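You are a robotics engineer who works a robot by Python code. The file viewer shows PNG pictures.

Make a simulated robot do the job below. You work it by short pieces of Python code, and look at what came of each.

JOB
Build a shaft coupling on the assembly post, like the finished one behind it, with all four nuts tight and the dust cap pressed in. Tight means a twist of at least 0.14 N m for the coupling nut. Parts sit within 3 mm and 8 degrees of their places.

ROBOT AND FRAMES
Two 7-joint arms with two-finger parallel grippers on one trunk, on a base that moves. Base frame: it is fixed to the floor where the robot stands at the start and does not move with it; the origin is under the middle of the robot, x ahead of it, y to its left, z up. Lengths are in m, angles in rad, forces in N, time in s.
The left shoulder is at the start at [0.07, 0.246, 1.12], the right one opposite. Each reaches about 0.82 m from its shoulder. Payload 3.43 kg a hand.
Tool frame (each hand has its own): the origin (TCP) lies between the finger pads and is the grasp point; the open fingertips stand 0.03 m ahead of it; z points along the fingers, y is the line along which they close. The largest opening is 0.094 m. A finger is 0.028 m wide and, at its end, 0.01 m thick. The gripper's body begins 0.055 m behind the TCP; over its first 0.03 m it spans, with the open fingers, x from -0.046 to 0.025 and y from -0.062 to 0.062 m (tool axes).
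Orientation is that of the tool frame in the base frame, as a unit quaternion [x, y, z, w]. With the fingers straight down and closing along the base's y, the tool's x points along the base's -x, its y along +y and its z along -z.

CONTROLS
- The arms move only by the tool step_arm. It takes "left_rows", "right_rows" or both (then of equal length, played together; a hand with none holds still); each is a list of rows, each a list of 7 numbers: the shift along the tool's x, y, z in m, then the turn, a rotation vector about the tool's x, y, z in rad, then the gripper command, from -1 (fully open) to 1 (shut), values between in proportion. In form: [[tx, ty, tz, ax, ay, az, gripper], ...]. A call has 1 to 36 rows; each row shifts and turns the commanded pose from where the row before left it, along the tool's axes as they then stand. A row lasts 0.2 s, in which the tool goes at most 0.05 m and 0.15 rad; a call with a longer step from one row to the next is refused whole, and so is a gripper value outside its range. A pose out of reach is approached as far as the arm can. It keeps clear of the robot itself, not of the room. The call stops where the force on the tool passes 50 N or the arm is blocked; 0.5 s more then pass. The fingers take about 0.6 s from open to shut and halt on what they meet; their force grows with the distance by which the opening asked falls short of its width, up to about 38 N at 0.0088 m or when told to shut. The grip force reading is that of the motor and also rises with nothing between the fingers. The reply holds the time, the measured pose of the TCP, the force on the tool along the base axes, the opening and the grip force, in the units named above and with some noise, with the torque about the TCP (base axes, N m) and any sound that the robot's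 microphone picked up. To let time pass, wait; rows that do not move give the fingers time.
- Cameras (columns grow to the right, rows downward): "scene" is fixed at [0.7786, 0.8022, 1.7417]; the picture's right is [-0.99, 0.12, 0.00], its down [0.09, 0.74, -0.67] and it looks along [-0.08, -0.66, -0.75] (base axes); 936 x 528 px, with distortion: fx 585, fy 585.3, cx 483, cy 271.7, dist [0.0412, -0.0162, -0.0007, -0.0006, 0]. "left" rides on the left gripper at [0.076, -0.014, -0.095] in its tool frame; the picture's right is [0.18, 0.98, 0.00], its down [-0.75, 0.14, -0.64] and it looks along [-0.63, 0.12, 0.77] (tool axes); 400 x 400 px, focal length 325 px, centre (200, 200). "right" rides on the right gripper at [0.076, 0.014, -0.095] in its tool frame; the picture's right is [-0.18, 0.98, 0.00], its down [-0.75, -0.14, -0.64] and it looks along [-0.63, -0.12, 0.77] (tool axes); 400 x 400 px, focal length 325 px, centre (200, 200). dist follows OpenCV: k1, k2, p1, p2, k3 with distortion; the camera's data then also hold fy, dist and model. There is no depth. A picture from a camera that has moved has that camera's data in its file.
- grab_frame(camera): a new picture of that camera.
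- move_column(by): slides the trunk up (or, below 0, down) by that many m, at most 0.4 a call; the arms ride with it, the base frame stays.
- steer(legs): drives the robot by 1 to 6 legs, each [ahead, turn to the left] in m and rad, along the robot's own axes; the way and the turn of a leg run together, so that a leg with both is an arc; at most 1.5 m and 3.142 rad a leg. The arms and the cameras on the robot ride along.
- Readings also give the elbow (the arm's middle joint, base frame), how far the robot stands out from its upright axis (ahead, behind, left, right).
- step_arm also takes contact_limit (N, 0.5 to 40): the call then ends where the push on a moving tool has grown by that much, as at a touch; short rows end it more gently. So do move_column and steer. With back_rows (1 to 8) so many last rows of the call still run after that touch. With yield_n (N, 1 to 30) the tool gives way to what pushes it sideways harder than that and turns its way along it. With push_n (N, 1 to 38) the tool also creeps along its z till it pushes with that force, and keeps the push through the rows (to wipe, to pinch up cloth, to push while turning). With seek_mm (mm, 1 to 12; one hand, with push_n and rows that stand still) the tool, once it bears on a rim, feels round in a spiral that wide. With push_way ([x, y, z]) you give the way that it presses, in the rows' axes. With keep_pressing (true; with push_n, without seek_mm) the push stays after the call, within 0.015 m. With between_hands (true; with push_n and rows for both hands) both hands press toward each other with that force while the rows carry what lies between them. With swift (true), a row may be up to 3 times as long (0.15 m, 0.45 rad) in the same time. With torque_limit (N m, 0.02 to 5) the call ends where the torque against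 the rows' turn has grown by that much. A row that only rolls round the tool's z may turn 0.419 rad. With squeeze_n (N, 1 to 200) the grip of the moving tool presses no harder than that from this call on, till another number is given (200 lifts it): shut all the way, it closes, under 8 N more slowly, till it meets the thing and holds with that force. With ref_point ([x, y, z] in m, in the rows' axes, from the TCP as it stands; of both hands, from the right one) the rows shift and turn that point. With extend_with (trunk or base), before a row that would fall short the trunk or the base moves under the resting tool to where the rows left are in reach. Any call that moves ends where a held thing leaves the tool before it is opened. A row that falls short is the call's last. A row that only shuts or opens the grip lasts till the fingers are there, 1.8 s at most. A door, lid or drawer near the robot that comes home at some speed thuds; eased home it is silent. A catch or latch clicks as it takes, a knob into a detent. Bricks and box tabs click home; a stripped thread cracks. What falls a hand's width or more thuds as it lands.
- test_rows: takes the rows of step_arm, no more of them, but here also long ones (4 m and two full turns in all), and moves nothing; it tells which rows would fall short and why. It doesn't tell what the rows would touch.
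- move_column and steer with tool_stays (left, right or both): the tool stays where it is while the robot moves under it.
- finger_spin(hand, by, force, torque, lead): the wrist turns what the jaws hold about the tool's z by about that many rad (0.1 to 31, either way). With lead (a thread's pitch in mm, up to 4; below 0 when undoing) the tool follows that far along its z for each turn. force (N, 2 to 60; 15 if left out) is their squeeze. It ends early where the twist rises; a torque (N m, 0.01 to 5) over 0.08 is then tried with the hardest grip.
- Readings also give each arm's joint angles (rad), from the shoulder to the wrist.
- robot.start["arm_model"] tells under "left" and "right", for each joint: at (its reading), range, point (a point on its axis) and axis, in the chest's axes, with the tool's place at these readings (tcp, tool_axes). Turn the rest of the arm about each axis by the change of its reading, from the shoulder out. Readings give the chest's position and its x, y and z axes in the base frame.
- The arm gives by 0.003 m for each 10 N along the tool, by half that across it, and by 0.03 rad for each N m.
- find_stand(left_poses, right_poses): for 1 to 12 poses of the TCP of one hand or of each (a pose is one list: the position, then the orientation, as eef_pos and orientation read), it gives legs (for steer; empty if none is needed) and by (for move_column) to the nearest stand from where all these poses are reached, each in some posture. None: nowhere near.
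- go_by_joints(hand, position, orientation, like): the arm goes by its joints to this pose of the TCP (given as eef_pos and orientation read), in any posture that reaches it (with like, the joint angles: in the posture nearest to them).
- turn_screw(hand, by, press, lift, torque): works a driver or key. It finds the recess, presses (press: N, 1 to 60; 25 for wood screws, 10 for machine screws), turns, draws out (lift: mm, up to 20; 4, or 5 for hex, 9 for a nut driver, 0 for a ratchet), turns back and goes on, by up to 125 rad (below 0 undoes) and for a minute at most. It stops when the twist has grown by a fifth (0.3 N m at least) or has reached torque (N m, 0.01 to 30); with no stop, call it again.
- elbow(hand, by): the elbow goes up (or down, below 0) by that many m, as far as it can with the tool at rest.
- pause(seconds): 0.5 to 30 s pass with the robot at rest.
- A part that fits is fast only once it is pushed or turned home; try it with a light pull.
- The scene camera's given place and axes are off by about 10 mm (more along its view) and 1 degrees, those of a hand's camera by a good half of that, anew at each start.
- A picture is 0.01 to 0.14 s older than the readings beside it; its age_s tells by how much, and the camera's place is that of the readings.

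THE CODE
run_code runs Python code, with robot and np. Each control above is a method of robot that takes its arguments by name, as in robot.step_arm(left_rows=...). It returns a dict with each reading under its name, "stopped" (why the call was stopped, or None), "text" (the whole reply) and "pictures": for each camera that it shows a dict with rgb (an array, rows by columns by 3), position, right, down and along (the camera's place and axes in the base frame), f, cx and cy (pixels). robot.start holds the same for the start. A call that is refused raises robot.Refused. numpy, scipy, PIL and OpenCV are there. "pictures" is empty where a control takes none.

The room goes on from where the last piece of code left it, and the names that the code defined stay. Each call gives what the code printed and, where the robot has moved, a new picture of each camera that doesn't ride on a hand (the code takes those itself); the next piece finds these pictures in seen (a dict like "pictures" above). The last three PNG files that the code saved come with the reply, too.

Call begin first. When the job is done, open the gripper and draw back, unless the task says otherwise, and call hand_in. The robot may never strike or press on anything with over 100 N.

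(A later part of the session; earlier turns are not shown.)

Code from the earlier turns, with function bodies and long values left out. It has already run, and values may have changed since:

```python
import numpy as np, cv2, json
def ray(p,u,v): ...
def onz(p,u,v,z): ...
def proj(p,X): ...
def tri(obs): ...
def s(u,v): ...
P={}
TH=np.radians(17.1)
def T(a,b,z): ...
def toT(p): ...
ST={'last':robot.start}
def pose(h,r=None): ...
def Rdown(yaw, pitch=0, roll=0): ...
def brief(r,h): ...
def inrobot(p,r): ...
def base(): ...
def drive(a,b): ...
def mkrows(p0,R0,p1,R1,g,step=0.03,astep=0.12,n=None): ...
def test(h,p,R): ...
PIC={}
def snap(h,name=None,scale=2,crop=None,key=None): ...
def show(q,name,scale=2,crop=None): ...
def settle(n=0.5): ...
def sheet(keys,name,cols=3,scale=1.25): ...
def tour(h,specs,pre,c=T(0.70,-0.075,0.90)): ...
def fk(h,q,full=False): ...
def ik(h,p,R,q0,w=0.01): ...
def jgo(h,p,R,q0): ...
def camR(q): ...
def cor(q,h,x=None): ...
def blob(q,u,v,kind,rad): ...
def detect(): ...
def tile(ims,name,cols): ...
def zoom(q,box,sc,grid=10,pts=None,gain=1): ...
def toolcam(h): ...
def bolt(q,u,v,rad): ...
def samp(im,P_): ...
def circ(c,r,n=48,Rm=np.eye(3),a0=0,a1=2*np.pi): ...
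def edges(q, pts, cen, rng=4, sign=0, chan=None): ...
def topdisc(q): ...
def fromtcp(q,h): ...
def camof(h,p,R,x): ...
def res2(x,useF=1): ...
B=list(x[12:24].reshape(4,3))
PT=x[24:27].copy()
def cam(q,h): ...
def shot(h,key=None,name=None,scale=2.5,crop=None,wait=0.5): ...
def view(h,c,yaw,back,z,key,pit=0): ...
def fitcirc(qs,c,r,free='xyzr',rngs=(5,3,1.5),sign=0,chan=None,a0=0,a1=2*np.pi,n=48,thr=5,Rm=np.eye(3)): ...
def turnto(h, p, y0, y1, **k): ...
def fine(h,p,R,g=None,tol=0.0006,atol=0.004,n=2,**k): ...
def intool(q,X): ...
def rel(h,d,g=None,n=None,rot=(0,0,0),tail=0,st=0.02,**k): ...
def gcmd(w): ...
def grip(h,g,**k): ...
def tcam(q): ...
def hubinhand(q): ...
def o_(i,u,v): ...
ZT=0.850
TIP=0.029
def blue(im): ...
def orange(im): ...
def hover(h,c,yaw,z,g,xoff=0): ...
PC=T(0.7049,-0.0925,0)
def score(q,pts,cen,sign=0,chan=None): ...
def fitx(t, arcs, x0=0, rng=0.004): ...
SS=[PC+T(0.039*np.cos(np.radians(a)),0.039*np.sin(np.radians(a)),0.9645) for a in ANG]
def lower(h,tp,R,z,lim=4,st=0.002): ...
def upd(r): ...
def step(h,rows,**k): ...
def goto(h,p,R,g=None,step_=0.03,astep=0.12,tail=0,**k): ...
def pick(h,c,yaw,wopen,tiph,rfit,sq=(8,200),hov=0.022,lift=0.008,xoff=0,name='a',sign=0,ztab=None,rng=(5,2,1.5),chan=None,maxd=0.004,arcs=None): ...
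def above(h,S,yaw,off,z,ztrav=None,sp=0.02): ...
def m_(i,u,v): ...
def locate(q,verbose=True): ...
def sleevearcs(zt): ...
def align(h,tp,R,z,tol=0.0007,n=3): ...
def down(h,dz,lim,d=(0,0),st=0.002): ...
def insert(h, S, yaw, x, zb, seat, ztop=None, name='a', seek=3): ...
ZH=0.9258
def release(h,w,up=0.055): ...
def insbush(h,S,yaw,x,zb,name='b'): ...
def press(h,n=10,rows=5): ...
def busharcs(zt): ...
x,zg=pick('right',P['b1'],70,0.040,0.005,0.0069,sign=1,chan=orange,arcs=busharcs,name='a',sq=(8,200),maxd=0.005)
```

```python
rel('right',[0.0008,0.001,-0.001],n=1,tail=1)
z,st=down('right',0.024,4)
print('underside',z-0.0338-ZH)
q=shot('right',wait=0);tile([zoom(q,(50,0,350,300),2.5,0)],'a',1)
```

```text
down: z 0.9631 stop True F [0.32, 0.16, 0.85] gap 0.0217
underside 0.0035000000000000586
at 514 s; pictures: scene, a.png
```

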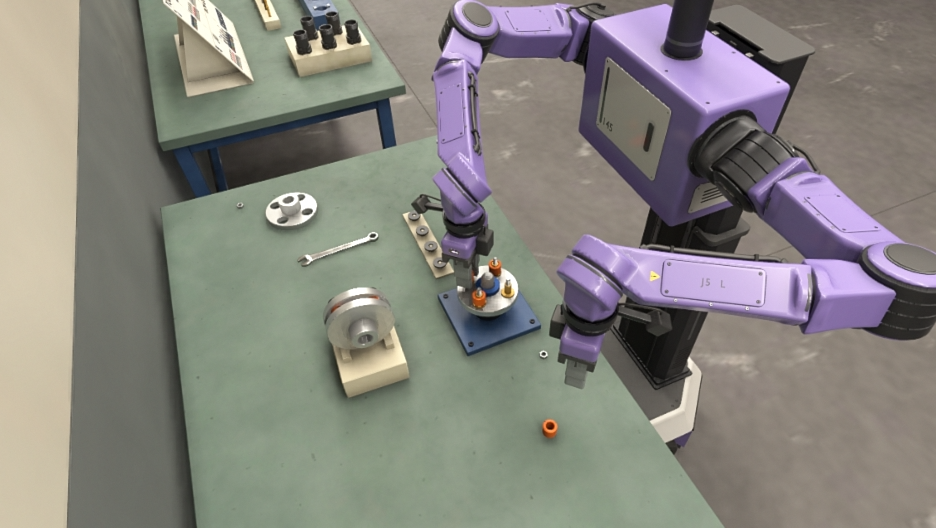

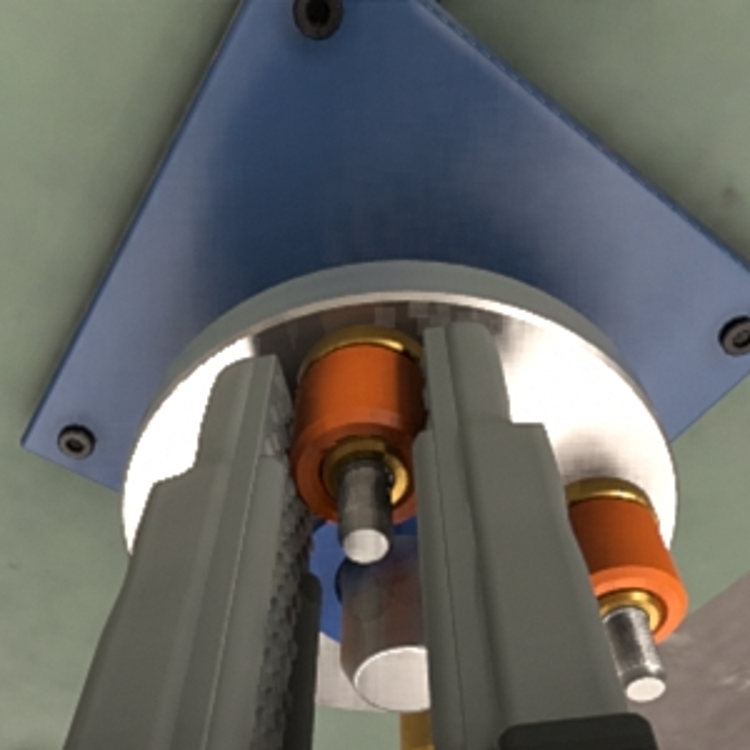

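```python
press('right',8,4)
release('right',0.034)
goto('right',T(0.72,-0.42,1.04),Rdown(45))
x,zg=pick('left',P['b4'],-45,0.040,0.005,0.0069,sign=1,chan=orange,arcs=busharcs,name='a',sq=(8,200),maxd=0.005)
e=insbush('left',SS[1],-45,x,(zg+0.884)/2-ZT)
```

```text
press z 0.9630 [0.77, 0.62, 6.3]
seen [0.716  0.171  0.8707] moved [0.5 1.8 0. ] 0.04
left t 526.9 T [0.7149 0.17   0.8834] z [ 0.0024 -0.0068 -1.    ] yaw -45.1 F [0.6, -0.4, -0.6] M [-0.01, -0.01, -0.01] gap 0.0396 gf 0.0 stop None
left t 529.5 T [0.7154 0.1703 0.8838] z [ 0.0024 -0.0068 -1.    ] yaw -45.3 F [-0.4, -0.1, 0.9] M [0.04, 0.01, 0.03] gap 0.0217 gf 35.9 stop None
left t 530.8 T [0.7152 0.1715 0.8916] z [ 0.0044 -0.0073 -1.    ] yaw -45.1 F [0.1, 0.0, -0.5] M [-0.01, 0.01, -0.04] gap 0.0217 gf 36.1 stop None
x each [-0.2 -0.4] all -0.3
align [ 1.7 -2.4  2.1] tilt [-3. -3.]
align [-0.  -0.6  0.9] tilt [-1. -2.]
down: z 0.9767 stop False F [0.57, 0.19, -0.23] gap 0.0217
down: z 0.9664 stop True F [0.35, 0.05, 0.41] gap 0.0217
underside over the hub face by 6.7 mm
at 545 s; pictures: scene, a.png, b.png
```

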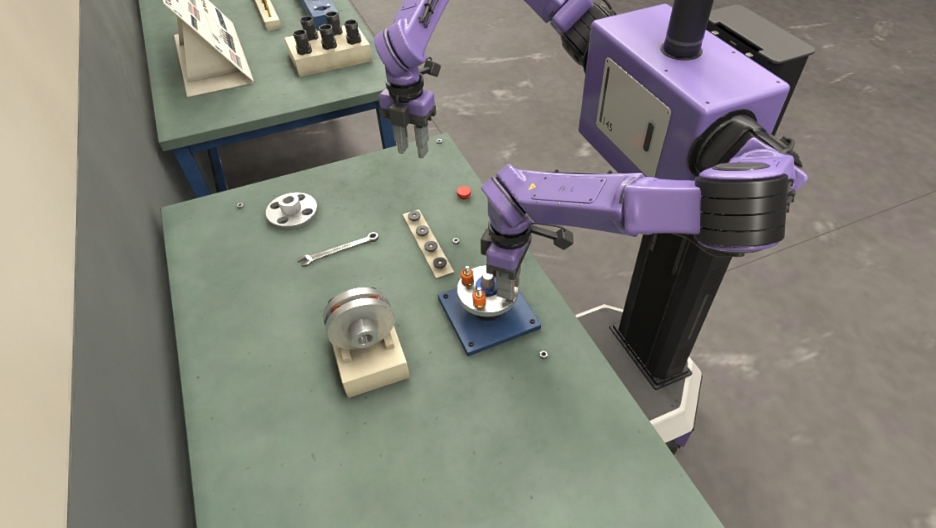

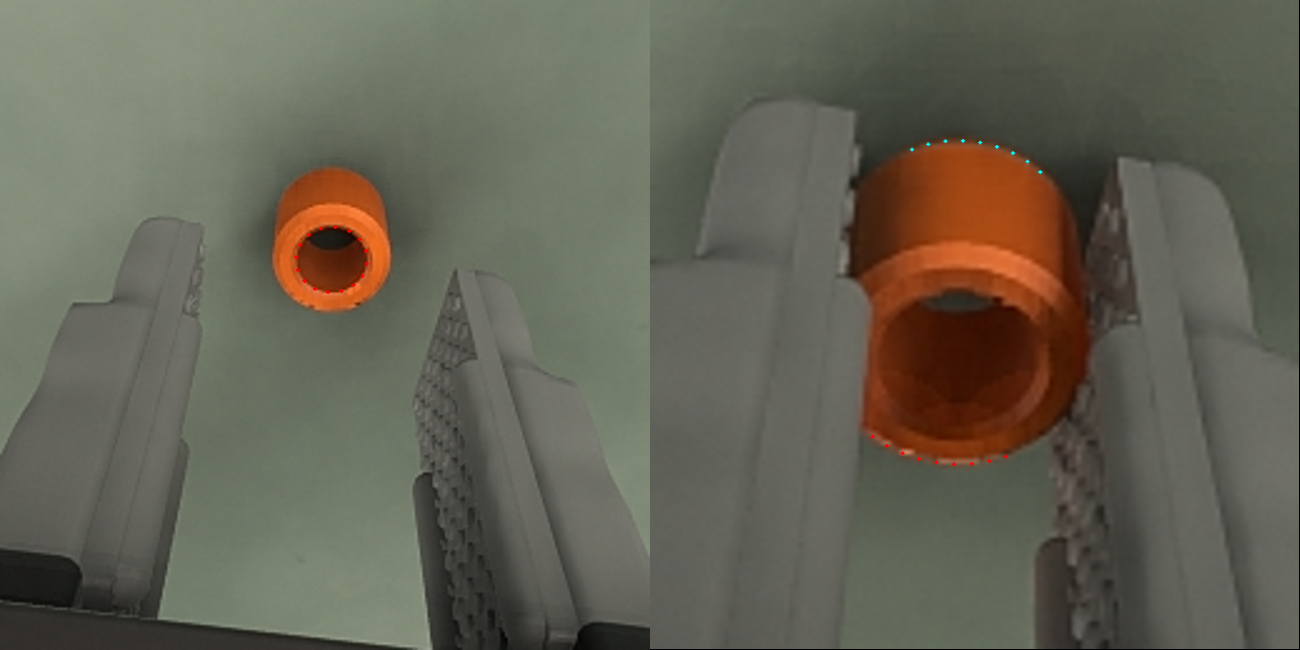

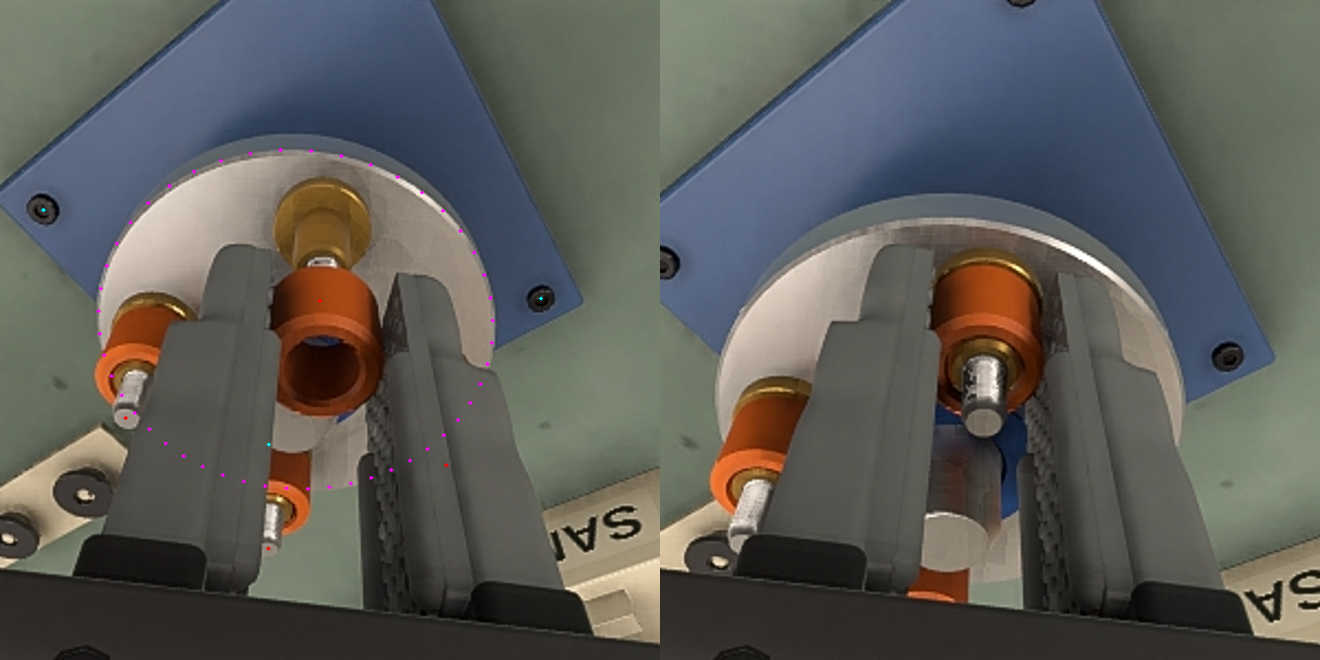

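```python
press('left',8,4)
release('left',0.034)
goto('left',np.r_[pose('left')[0][:2],1.03],Rdown(-45),g=-1)
view('left',PT,0,0.02,1.025,'a6');view('left',PT,-90,0.02,1.025,'a7');view('left',PT,-60,0.09,1.0,'a8',25)
ims=[]
for k in ['a6','a7','a8']:
    q=locate(PIC[k]);u,v=proj(q,PT)[0]
    ims.append(zoom(q,(u-110,v-150,u+110,v+90),3,0,[proj(q,SS),np.vstack([proj(q,circ(np.r_[s__[:2],0.951],0.0106,12)) for s__ in SS])]))
tile(ims,'a',2)
goto('left',T(0.66,0.17,1.05),Rdown(-45))
```

```text
press z 0.9664 [-0.61, 1.19, 6.58]
locate 1 screws [-0.6 -0.4  0. ] [-0.1 -0.5 -0.1]
locate 0 screws [0. 0. 0.] [0. 0. 0.]
locate 0 screws [0. 0. 0.] [0. 0. 0.]
at 561 s; pictures: scene, a.png
```

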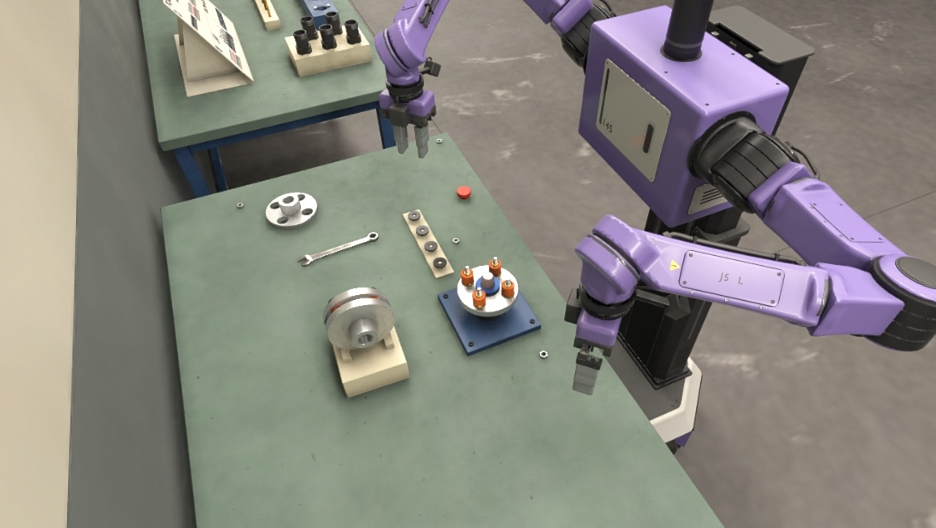

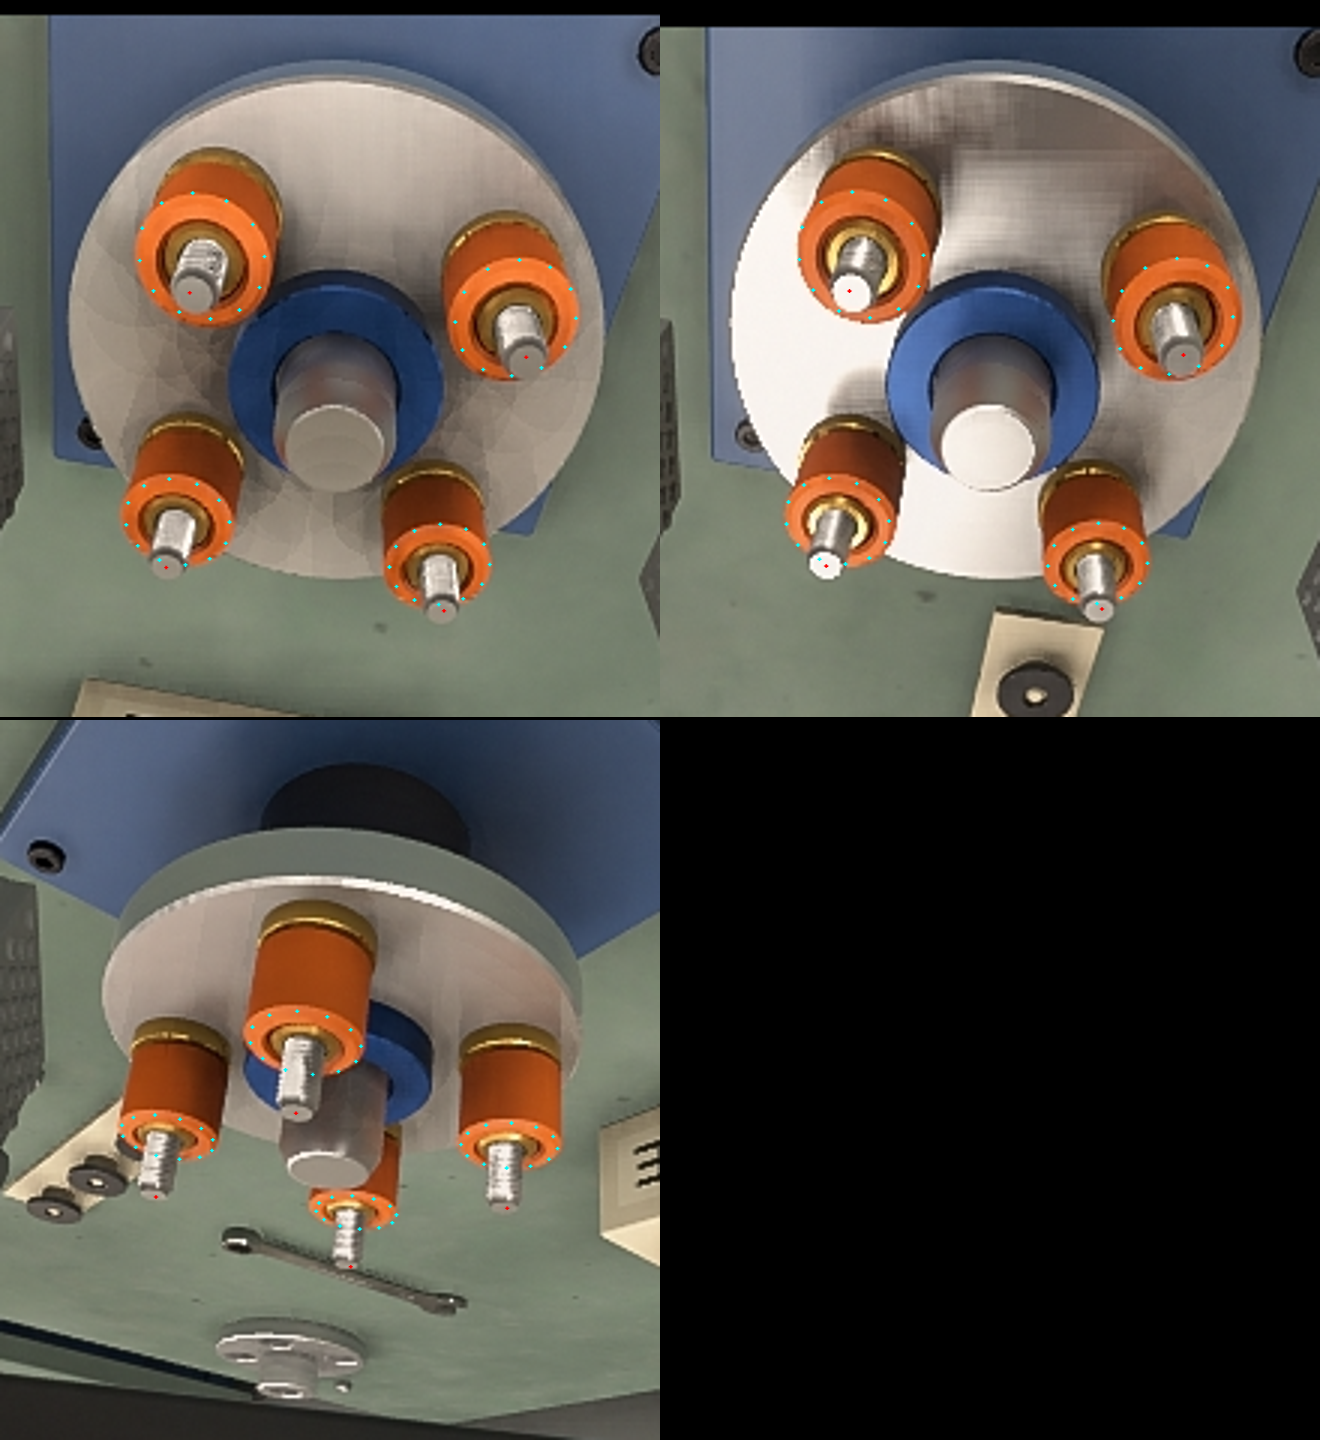

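```python
goto('right',T(0.74,-0.52,1.04),Rdown(0),g=-1)
r=upd(robot.steer(legs=[[0.21,0]],contact_limit=15));print(r['stopped'],base(),toT(r['chest position']))
brief(r,'right');brief(r,'left')
print(test('right',T(1.085,-0.608,0.88),Rdown(0)))
view('right',P['hubU'],0,0.02,1.0,'u1');view('right',P['hubU'],90,0.02,1.0,'u2');view('right',P['hubU'],150,0.02,1.0,'u3');view('right',P['hubU'],30,-0.01,1.0,'u4',-15)
sheet(['u1','u2','u3','u4'],'a',2,1.75)
```

```text
None (np.float64(0.45157065237656097), np.float64(-0.19280323107304806), np.float64(-0.6561112797453764)) [ 0.4538 -0.1929  1.1615]
right t 567.7 T [ 0.9488 -0.5214  1.0388] z [-0.0023  0.0017 -1.    ] yaw 0.0 F [-0.3, 0.3, 0.9] M [-0.02, -0.03, -0.02] gap 0.0935 gf 0.0 stop None
left t 567.7 T [0.8666 0.1676 1.0496] z [ 0.0015 -0.0024 -1.    ] yaw -44.8 F [0.4, 0.4, 0.0] M [-0.01, 0.03, -0.02] gap 0.094 gf 0.2 stop None
every row is in reach
at 580 s; pictures: scene, a.png
```

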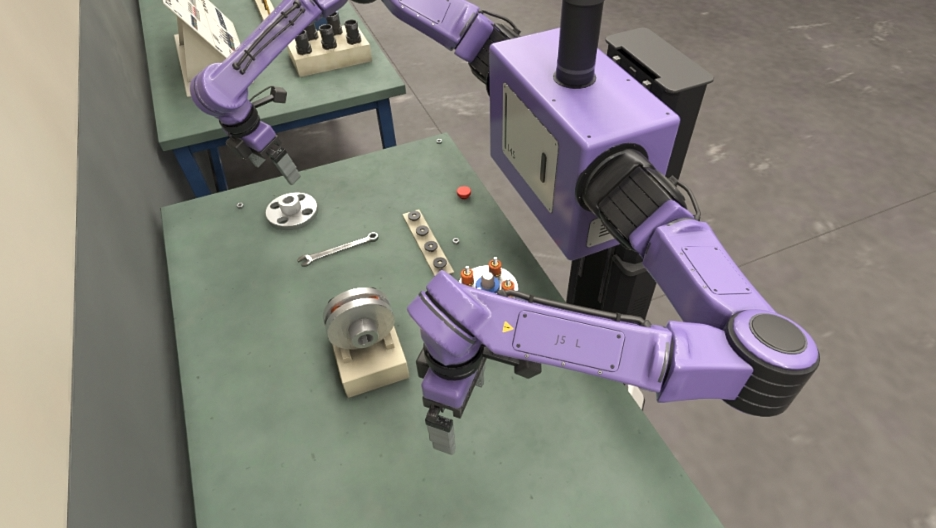

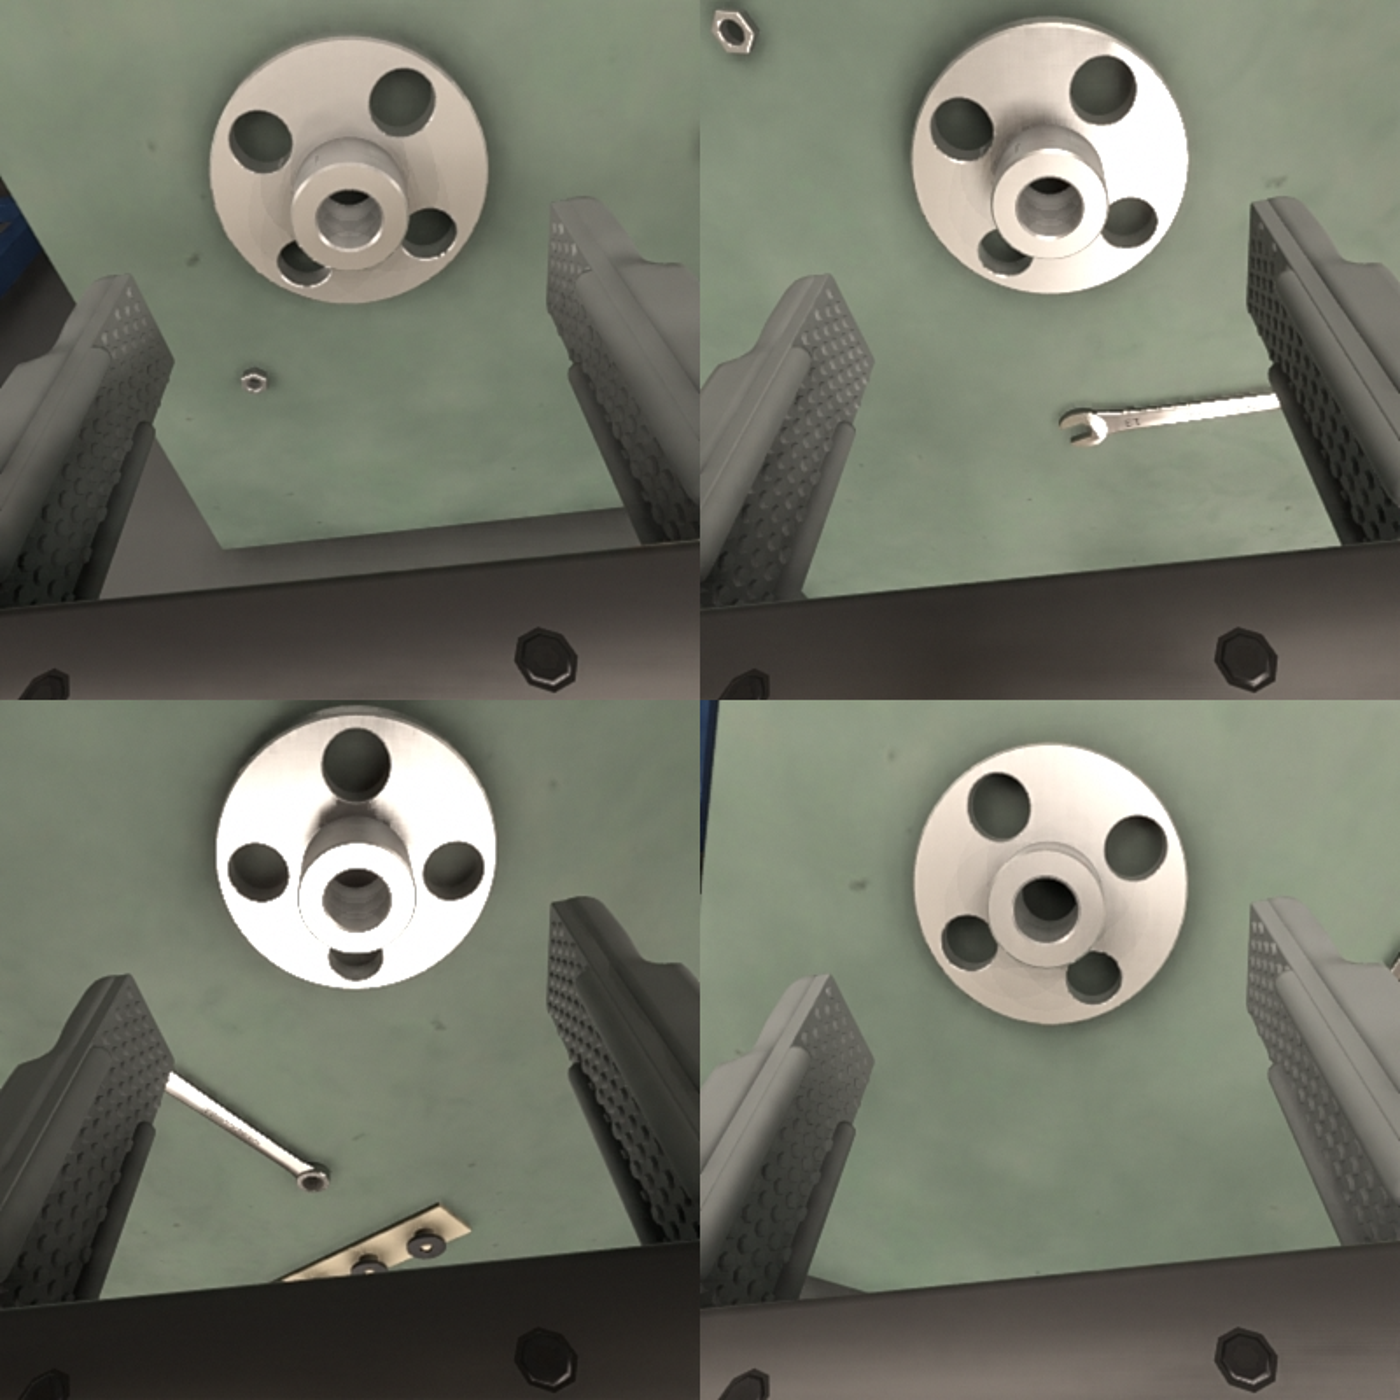

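```python
Us=[PIC[k] for k in ['u1','u2','u3','u4']]
def u_(i,u,v): return (Us[i],(u%700)/1.75,(v%700)/1.75)
X,e=tri([u_(0,349,220),u_(1,1049,208),u_(2,357,901),u_(3,1046,909)]);print(toT(X),e)
cb,rb,e=fitcirc(Us,X,0.012,sign=1);print('bore',toT(cb),rb,e)
co,ro,e=fitcirc(Us,cb,0.0205,'xyr',rngs=(3,2,1.5));print('boss',toT(co),ro,e)
cr,rr,e=fitcirc(Us,np.r_[cb[:2],0.864],0.055,sign=-1,rngs=(6,3,2));print('rim',toT(cr),rr,e)
HO=[]
for u,v in [(402,102),(260,141),(304,262),(427,233)]:
    g=onz(*u_(0,u,v),cr[2]);c,r_,e=fitcirc(Us,g,0.0118,'xyr',sign=1,rngs=(4,2,1.5),thr=25);d=toT(c-cr);HO.append(c);print('hole',toT(c),r_,e,np.hypot(*d[:2]),np.degrees(np.arctan2(d[1],d[0])))
X,e=tri([u_(0,254,383),u_(1,734,32)]);print('nutB',toT(X),e);P['nutB']=onz(*u_(1,734,32),0.858);print(toT(P['nutB']))
tile([zoom(q,(100,0,300,200),3.4,0,[proj(q,circ(cb,rb,16)),proj(q,circ(co,ro,24)),proj(q,circ(cr,rr)),np.vstack([proj(q,circ(c,r_,12)) for c in HO])]) for q in Us],'a',2)
```

```text
[ 0.9823 -0.5392  0.8885] [0.0005, 0.0014, 0.0007, 0.0011]
bore [ 0.9821 -0.5393  0.8889] 0.011898000469293233 0.29259613416157026
boss [ 0.9824 -0.5394  0.8889] 0.02138070808111513 0.20355990607957525
rim [ 0.9819 -0.539   0.8636] 0.05532756477459454 0.29246217118360157
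hole [ 0.9524 -0.5138  0.8636] 0.012178186622030232 0.2341654258945927 0.03878753835868167 139.4936627191064
hole [ 0.9568 -0.5688  0.8636] 0.012184858071458278 0.2155824137131011 0.03900212208927987 -130.21412573632477
hole [ 1.0117 -0.5646  0.8636] 0.012093707248594626 0.21479489266743523 0.03922632593415384 -40.61488865118415
hole [ 1.0073 -0.5094  0.8636] 0.012045315296091645 0.23918393823336093 0.03900529182446784 49.43800698324891
nutB [ 1.086  -0.6105  0.8536] [0.0001, 0.0001]
[ 1.0838 -0.6108  0.858 ]
at 580 s; pictures: a.png
```

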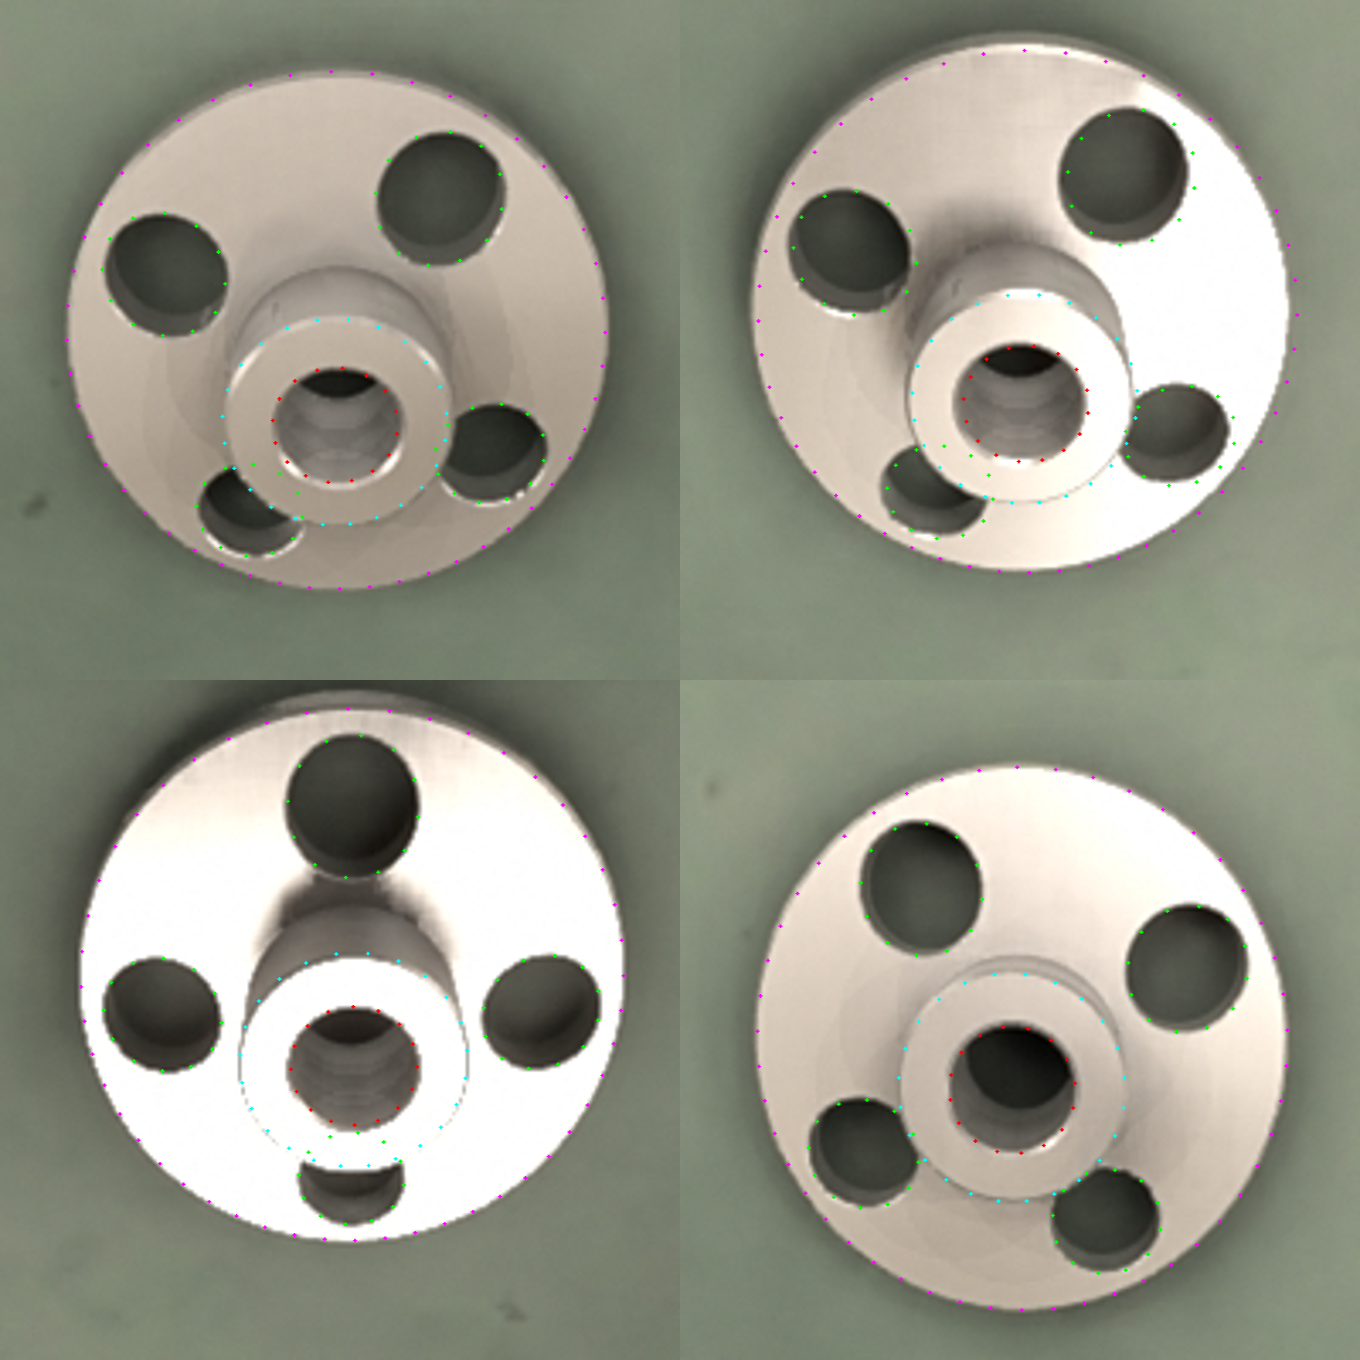

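```python
HU=T(0.982,-0.5392,0.889)
def hexpts(c,ang,af=0.013,n=5,Rm=None):
    # flats' normals at ang+60k (base frame, rad)
    P_=[];N=[]
    for k in range(6):
        a=ang+k*np.pi/3;nn=np.array([np.cos(a),np.sin(a),0]);tt=np.array([-nn[1],nn[0],0])
        for s in np.linspace(-0.7,0.7,n): P_.append(np.array(c)+nn*af/2+tt*s*af/2/np.sqrt(3));N.append(nn)
    return np.array(P_),np.array(N)
def hexscore(q,gray,c,ang,af=0.013,rh=0.0038):
    P_,N=hexpts(c,ang,af);a=samp(gray,proj(q,P_-N*0.0006));b=samp(gray,proj(q,P_+N*0.0006))
    C=circ(c,rh,16);Nc=(C-c)/rh
    a2=samp(gray,proj(q,C+Nc*0.0007));b2=samp(gray,proj(q,C-Nc*0.0007))
    f=lambda g:np.mean(np.sign(g)*np.sqrt(np.abs(g)))
    return f(a-b)+0.7*f(a2-b2)
def fithex(q,c,rng=0.004):
    from scipy.optimize import minimize
    gray=q['rgb'].astype(float)[...,0]*0.7+q['rgb'][...,2]*0.3;best=(-9,)
    for dx in np.arange(-rng,rng+1e-6,0.0008):
        for dy in np.arange(-rng,rng+1e-6,0.0008):
            for a in np.radians([0,15,30,45]):
                s=hexscore(q,gray,c+[dx,dy,0],a)
                if s>best[0]: best=(s,dx,dy,a)
    o=minimize(lambda x:-hexscore(q,gray,c+[x[0]/1000,x[1]/1000,0],x[2]/10),[best[1]*1000,best[2]*1000,best[3]*10],method='Nelder-Mead',options=dict(initial_simplex=np.array([best[1]*1000,best[2]*1000,best[3]*10])+np.vstack([np.zeros(3),np.eye(3)*0.6]),xatol=0.01,fatol=0.001))
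    return c+[o.x[0]/1000,o.x[1]/1000,0],o.x[2]/10,-o.fun
def nutlook(h,c,yaw,key):
    goto(h,np.r_[c[:2],0.915],Rdown(yaw),g=gcmd(0.032),step_=0.02)
    q=shot(h,key);cc,a,s=fithex(q,c);ang=(np.degrees(a-TH))%60;print('nut',toT(cc),'flat normal',round(ang,1),'score',round(s,1))
    u,v=proj(q,cc)[0];return cc,ang,zoom(q,(u-30,v-30,u+30,v+30),10,10,[proj(q,hexpts(cc,a)[0])])
P['nutB']=T(1.0845,-0.6105,0.857)
goto('right',np.r_[P['nutB'][:2],0.97],Rdown(20))
cc,ang,i1=nutlook('right',P['nutB'],20,'n1');cc2,ang2,i2=nutlook('right',cc,70,'n2');tile([i1,i2],'a',2)
```

```text
nut [ 1.0845 -0.61    0.857 ] flat normal 16.0 score 15.3
nut [ 1.0839 -0.6103  0.857 ] flat normal 16.1 score 16.1
at 586 s; pictures: scene, a.png
```

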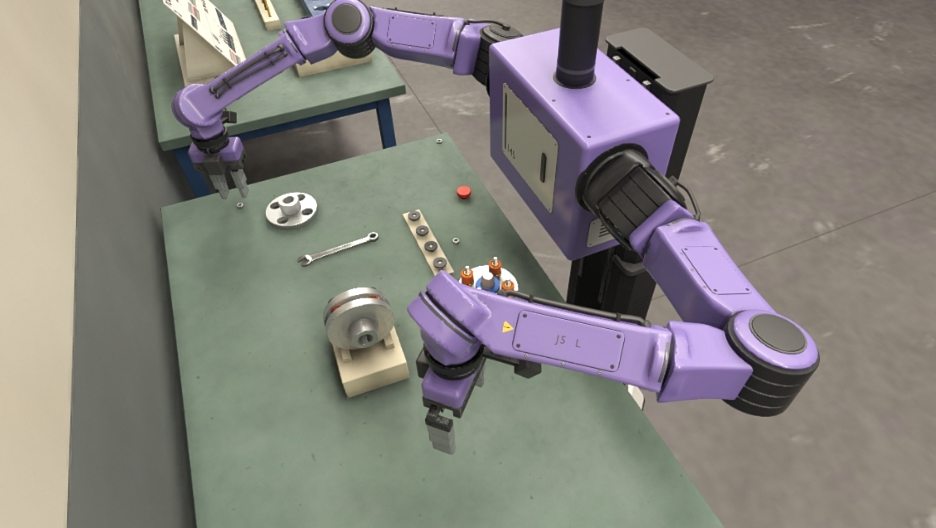

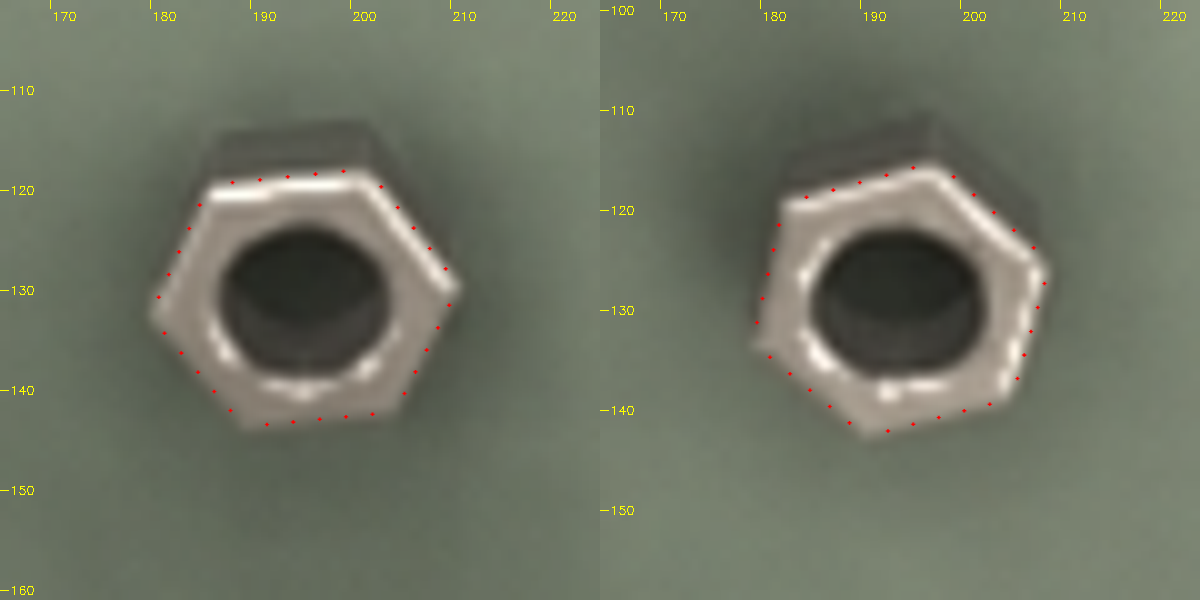

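```python
def nutinhand(q,x0,zt):
    t=tcam(q);gray=t['rgb'].astype(float)[...,0]*0.7+t['rgb'][...,2]*0.3
    xs=x0+np.arange(-0.004,0.004,0.0001);S=[]
    for x in xs:
        c=np.array([x,0,zt]);P_,N=hexpts(c,np.pi/2);m=(np.abs(N[:,0])>0.1)&(np.abs(P_[:,1])<0.0045)
        a=samp(gray,proj(t,P_[m]-N[m]*0.0005));b=samp(gray,proj(t,P_[m]+N[m]*0.0005))
        C=circ(c,0.0039,16);Nc=(C-c)/0.0039
        a2=samp(gray,proj(t,C+Nc*0.0006));b2=samp(gray,proj(t,C-Nc*0.0006))
        f=lambda g:np.mean(np.sign(g)*np.sqrt(np.abs(g)));S.append([f(a-b),f(a2-b2)])
    S=np.array(S);x=xs[S.sum(1).argmax()];print('nut x each',(xs[S.argmax(0)]*1000).round(1),'all %.1f'%(x*1000))
    c=np.array([x,0,zt]);u,v=proj(t,c)[0]
    return x,zoom(t,(u-40,v-45,u+40,v+35),8,10,[proj(t,hexpts(c,np.pi/2)[0]),proj(t,circ(c,0.0039,12))])
def picknut(h,c,yaw,xoff,tiph=0.0012):
    R=Rdown(yaw);zt=ZT+TIP+tiph
    goto(h,np.r_[c[:2],0.905]-R[:,0]*xoff,R,g=gcmd(0.028),step_=0.02)
    q=shot(h);cc,a,s=fithex(q,c,0.0025);print('seen',toT(cc),np.degrees(a-TH)%60,s)
    r=goto(h,np.r_[cc[:2],zt]-R[:,0]*xoff,R,step_=0.003,contact_limit=3);brief(r,h)
    if r['stopped'] and pose(h)[0][2]>zt+0.0015: raise Exception('touched early')
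    for s in (8,200): r=grip(h,1,squeeze_n=s)
    brief(r,h);zg=(pose(h)[0][2]+zt)/2
    rel(h,[0,0,-0.008],st=0.004);q=shot(h,'held');brief(ST['last'],h)
    x,im=nutinhand(q,xoff,zg-0.857);return x,zg,im
x,zg,im=picknut('right',(cc+cc2)/2,46,-0.007)
tile([im,zoom(PIC['held'],(100,80,300,280),3.2)],'a',2)
```

```text
seen [ 1.0852 -0.6088  0.857 ] 16.39444345723046 14.20639907064984
right t 590.2 T [ 1.0806 -0.6154  0.8805] z [-0.0045 -0.0004 -1.    ] yaw 46.0 F [-0.5, -0.5, 1.7] M [-0.01, 0.02, -0.03] gap 0.0275 gf 0.1 stop None
right t 592.9 T [ 1.0805 -0.615   0.8805] z [-0.0034 -0.0021 -1.    ] yaw 46.0 F [-0.4, -0.5, 0.8] M [-0.02, -0.01, -0.03] gap 0.0121 gf 38.3 stop None
right t 594.2 T [ 1.0797 -0.6151  0.8877] z [-0.0045 -0.0004 -1.    ] yaw 46.0 F [-0.9, 0.6, 0.6] M [0.03, 0.01, -0.02] gap 0.0121 gf 38.0 stop None
nut x each [-5.9 -4.3] all -6.1
at 594 s; pictures: scene, a.png
```

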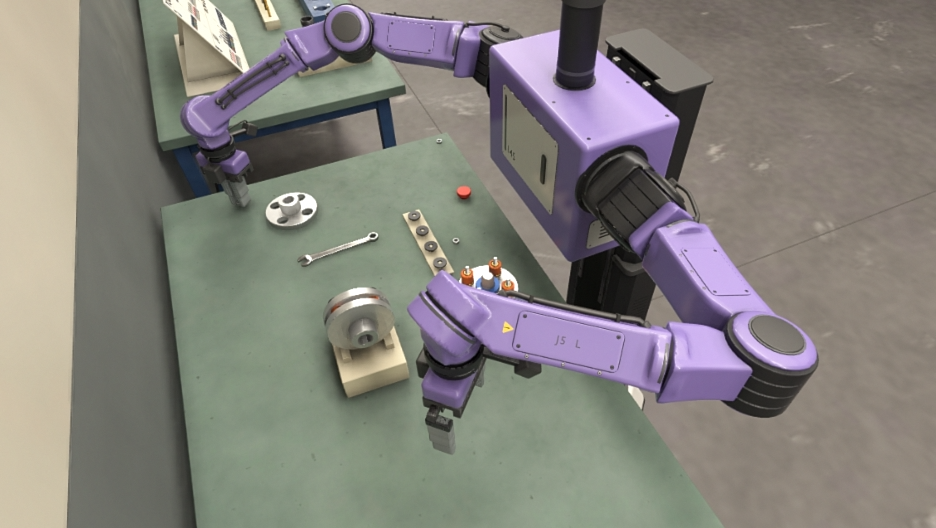

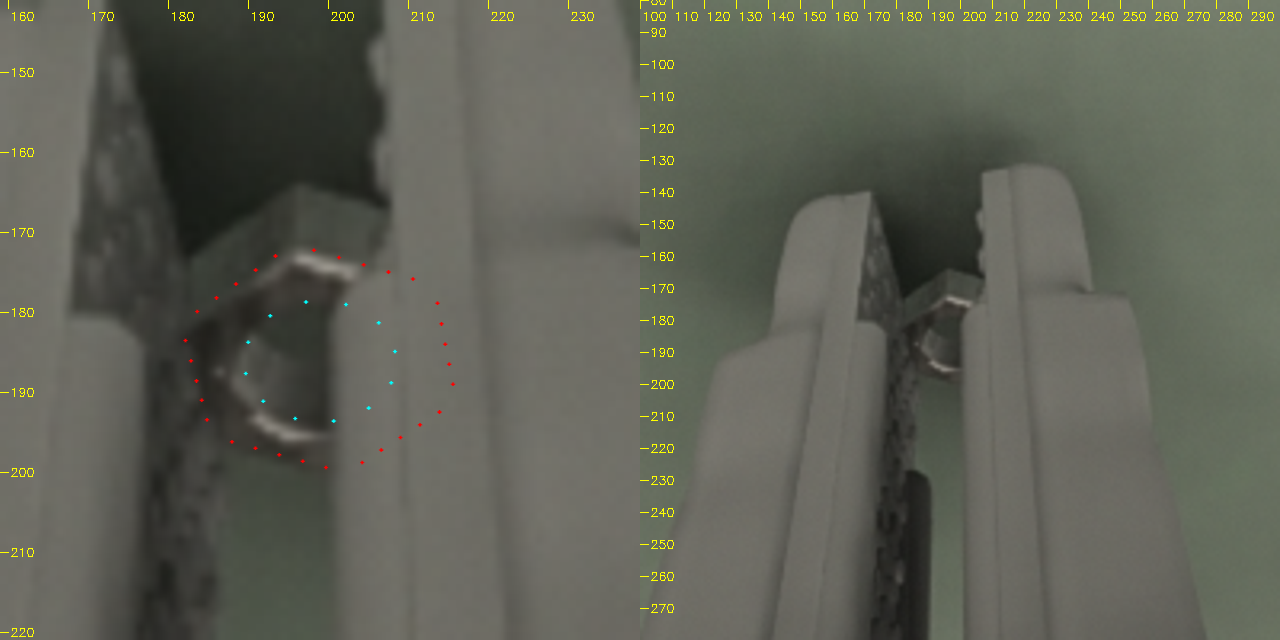

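```python
R=Rdown(46)
goto('right',np.r_[pose('right')[0][:2],0.935],R,step_=0.012)
goto('right',T(0.83,-0.58,0.935),R,step_=0.02)
goto('right',T(0.83,-0.58,0.888),R,step_=0.01)
z,st=down('right',0.011,2,st=0.001)
P['nutB']=pose('right')[0]+R[:,0]*x;P['nutB'][2]=0.857
release('right',0.028,0.03);q=shot('right',wait=0);ims=[zoom(q,(100,50,300,250),3,0,[proj(q,P['nutB'])])]
goto('right',T(0.90,-0.56,0.96),Rdown(30),g=gcmd(0.066))
# hub: fingers between the holes
yawH=4.5
hover('right',HU,yawH,0.935,gcmd(0.066))
q=shot('right');cb,rb,e=fitcirc([q],HU,0.0119,'xy',sign=1,rngs=(5,2,1.5));print(toT(cb),intool(q,cb))
ims.append(zoom(q,(50,0,350,300),2,0,[proj(q,circ(cb,rb,16))]));tile(ims,'a',2)
```

```text
down: z 0.8810 stop True F [-0.17, -0.1, 0.41] gap 0.0121
[ 0.9827 -0.5387  0.889 ] [-0.0007 -0.0009  0.0452]
at 610 s; pictures: scene, a.png
```

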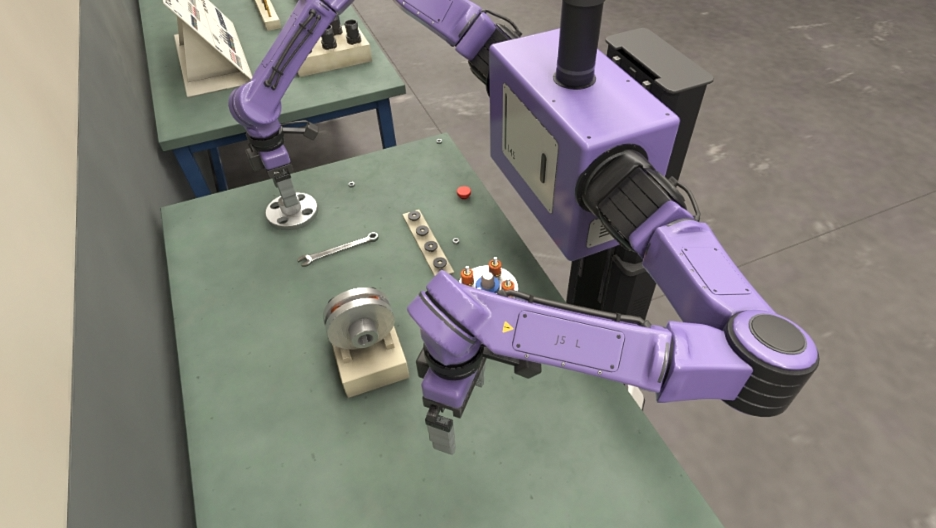

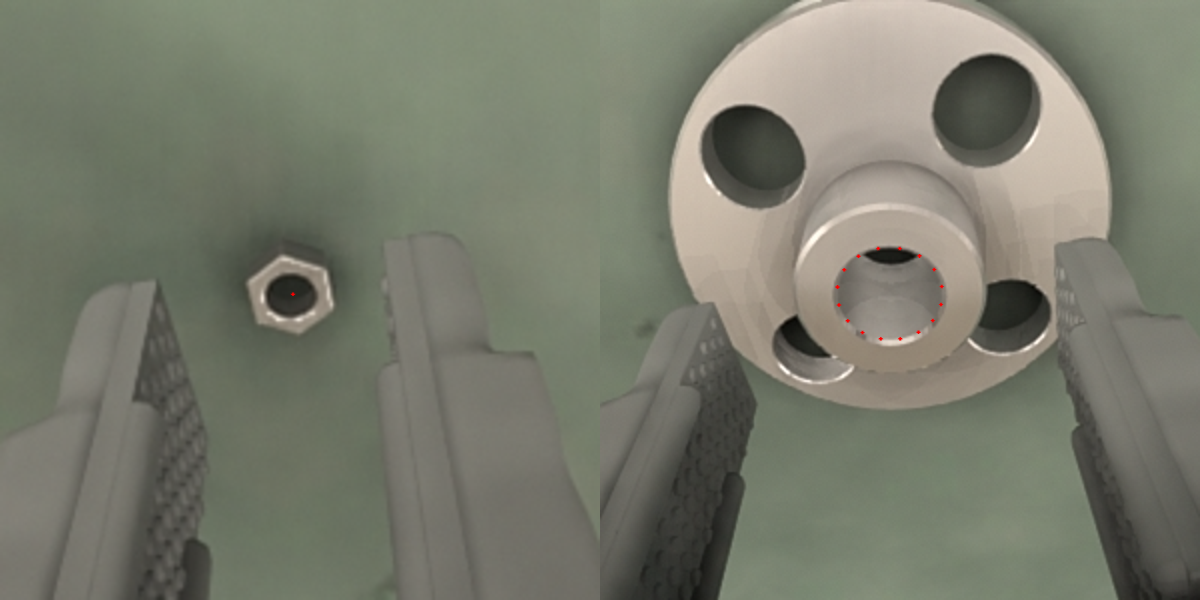

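```python
r=goto('right',np.r_[cb[:2],0.898],Rdown(yawH),step_=0.004,contact_limit=3);brief(r,'right')
for s_ in (10,200): r=grip('right',1,squeeze_n=s_)
brief(r,'right');zgH=pose('right')[0][2]
r=rel('right',[0,0,-0.015],st=0.004,tail=3);brief(r,'right');print(r['right_mean force'])
def upperinhand(q):
    t=tcam(q);zt=0.898-0.889
    cb,rb,e=fitcirc([t],[0,0,zt],0.0119,'xyz',sign=1,rngs=(6,3,1.5));print('bore',cb,e)
    cr,rr,e=fitcirc([t],[0,0,zt+0.0254],0.0553,'xyz',sign=-1,rngs=(6,3,1.5),a0=-1.2,a1=1.2);print('rim',cr,e)
    hs_=[]
    for a in (45,-45):
        c,r_,e=fitcirc([t],[0.039*np.cos(np.radians(a)),0.039*np.sin(np.radians(a)),zt+0.0254],0.0121,'xy',sign=1,rngs=(6,3,1.5),thr=20);hs_.append(c);print('hole',c,e)
    d=hs_[0]-hs_[1];ang=np.degrees(np.arctan2(d[1],d[0]))-90;m=(hs_[0]+hs_[1])/2-0.0276*np.array([np.cos(np.radians(ang)),np.sin(np.radians(ang)),0]);print('turn',ang,'span',np.linalg.norm(d),'centre',m)
    return m,ang,zoom(t,(0,0,400,300),2.5,0,[proj(t,circ(cb,rb,16)),proj(t,circ(cr,rr)),np.vstack([proj(t,circ(c,0.0121,16)) for c in hs_])])
m,ang,im=upperinhand(shot('right','uh'));tile([im],'a',1)
```

```text
right t 612.0 T [ 0.9828 -0.5378  0.8979] z [-0.0035  0.0075 -1.    ] yaw 4.7 F [-0.6, 0.3, 0.3] M [0.01, -0.03, 0.02] gap 0.0661 gf 0.1 stop None
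right t 615.1 T [ 0.9831 -0.5381  0.8983] z [-0.0011  0.0059 -1.    ] yaw 4.7 F [0.3, -0.2, 0.0] M [0.09, -0.02, -0.03] gap 0.0434 gf 35.8 stop None
right t 616.6 T [ 0.9836 -0.5387  0.9124] z [-0.0051  0.0051 -1.    ] yaw 4.6 F [0.1, -1.1, -2.7] M [0.0, 0.01, 0.03] gap 0.0434 gf 35.7 stop None
[-0.07, -0.31, -3.39]
bore [0.0014 0.0003 0.0077] 0.07834999752836355
rim [ 0.0004 -0.0001  0.0341] 0.054781299505842915
hole [0.0274 0.0273 0.0344] 0.2408489317644977
hole [ 0.0275 -0.0276  0.0344] 0.04183386878785103
turn 0.085438364560261 span 0.05491439715156152 centre [-0.0002 -0.0002  0.0344]
at 617 s; pictures: scene, a.png
```

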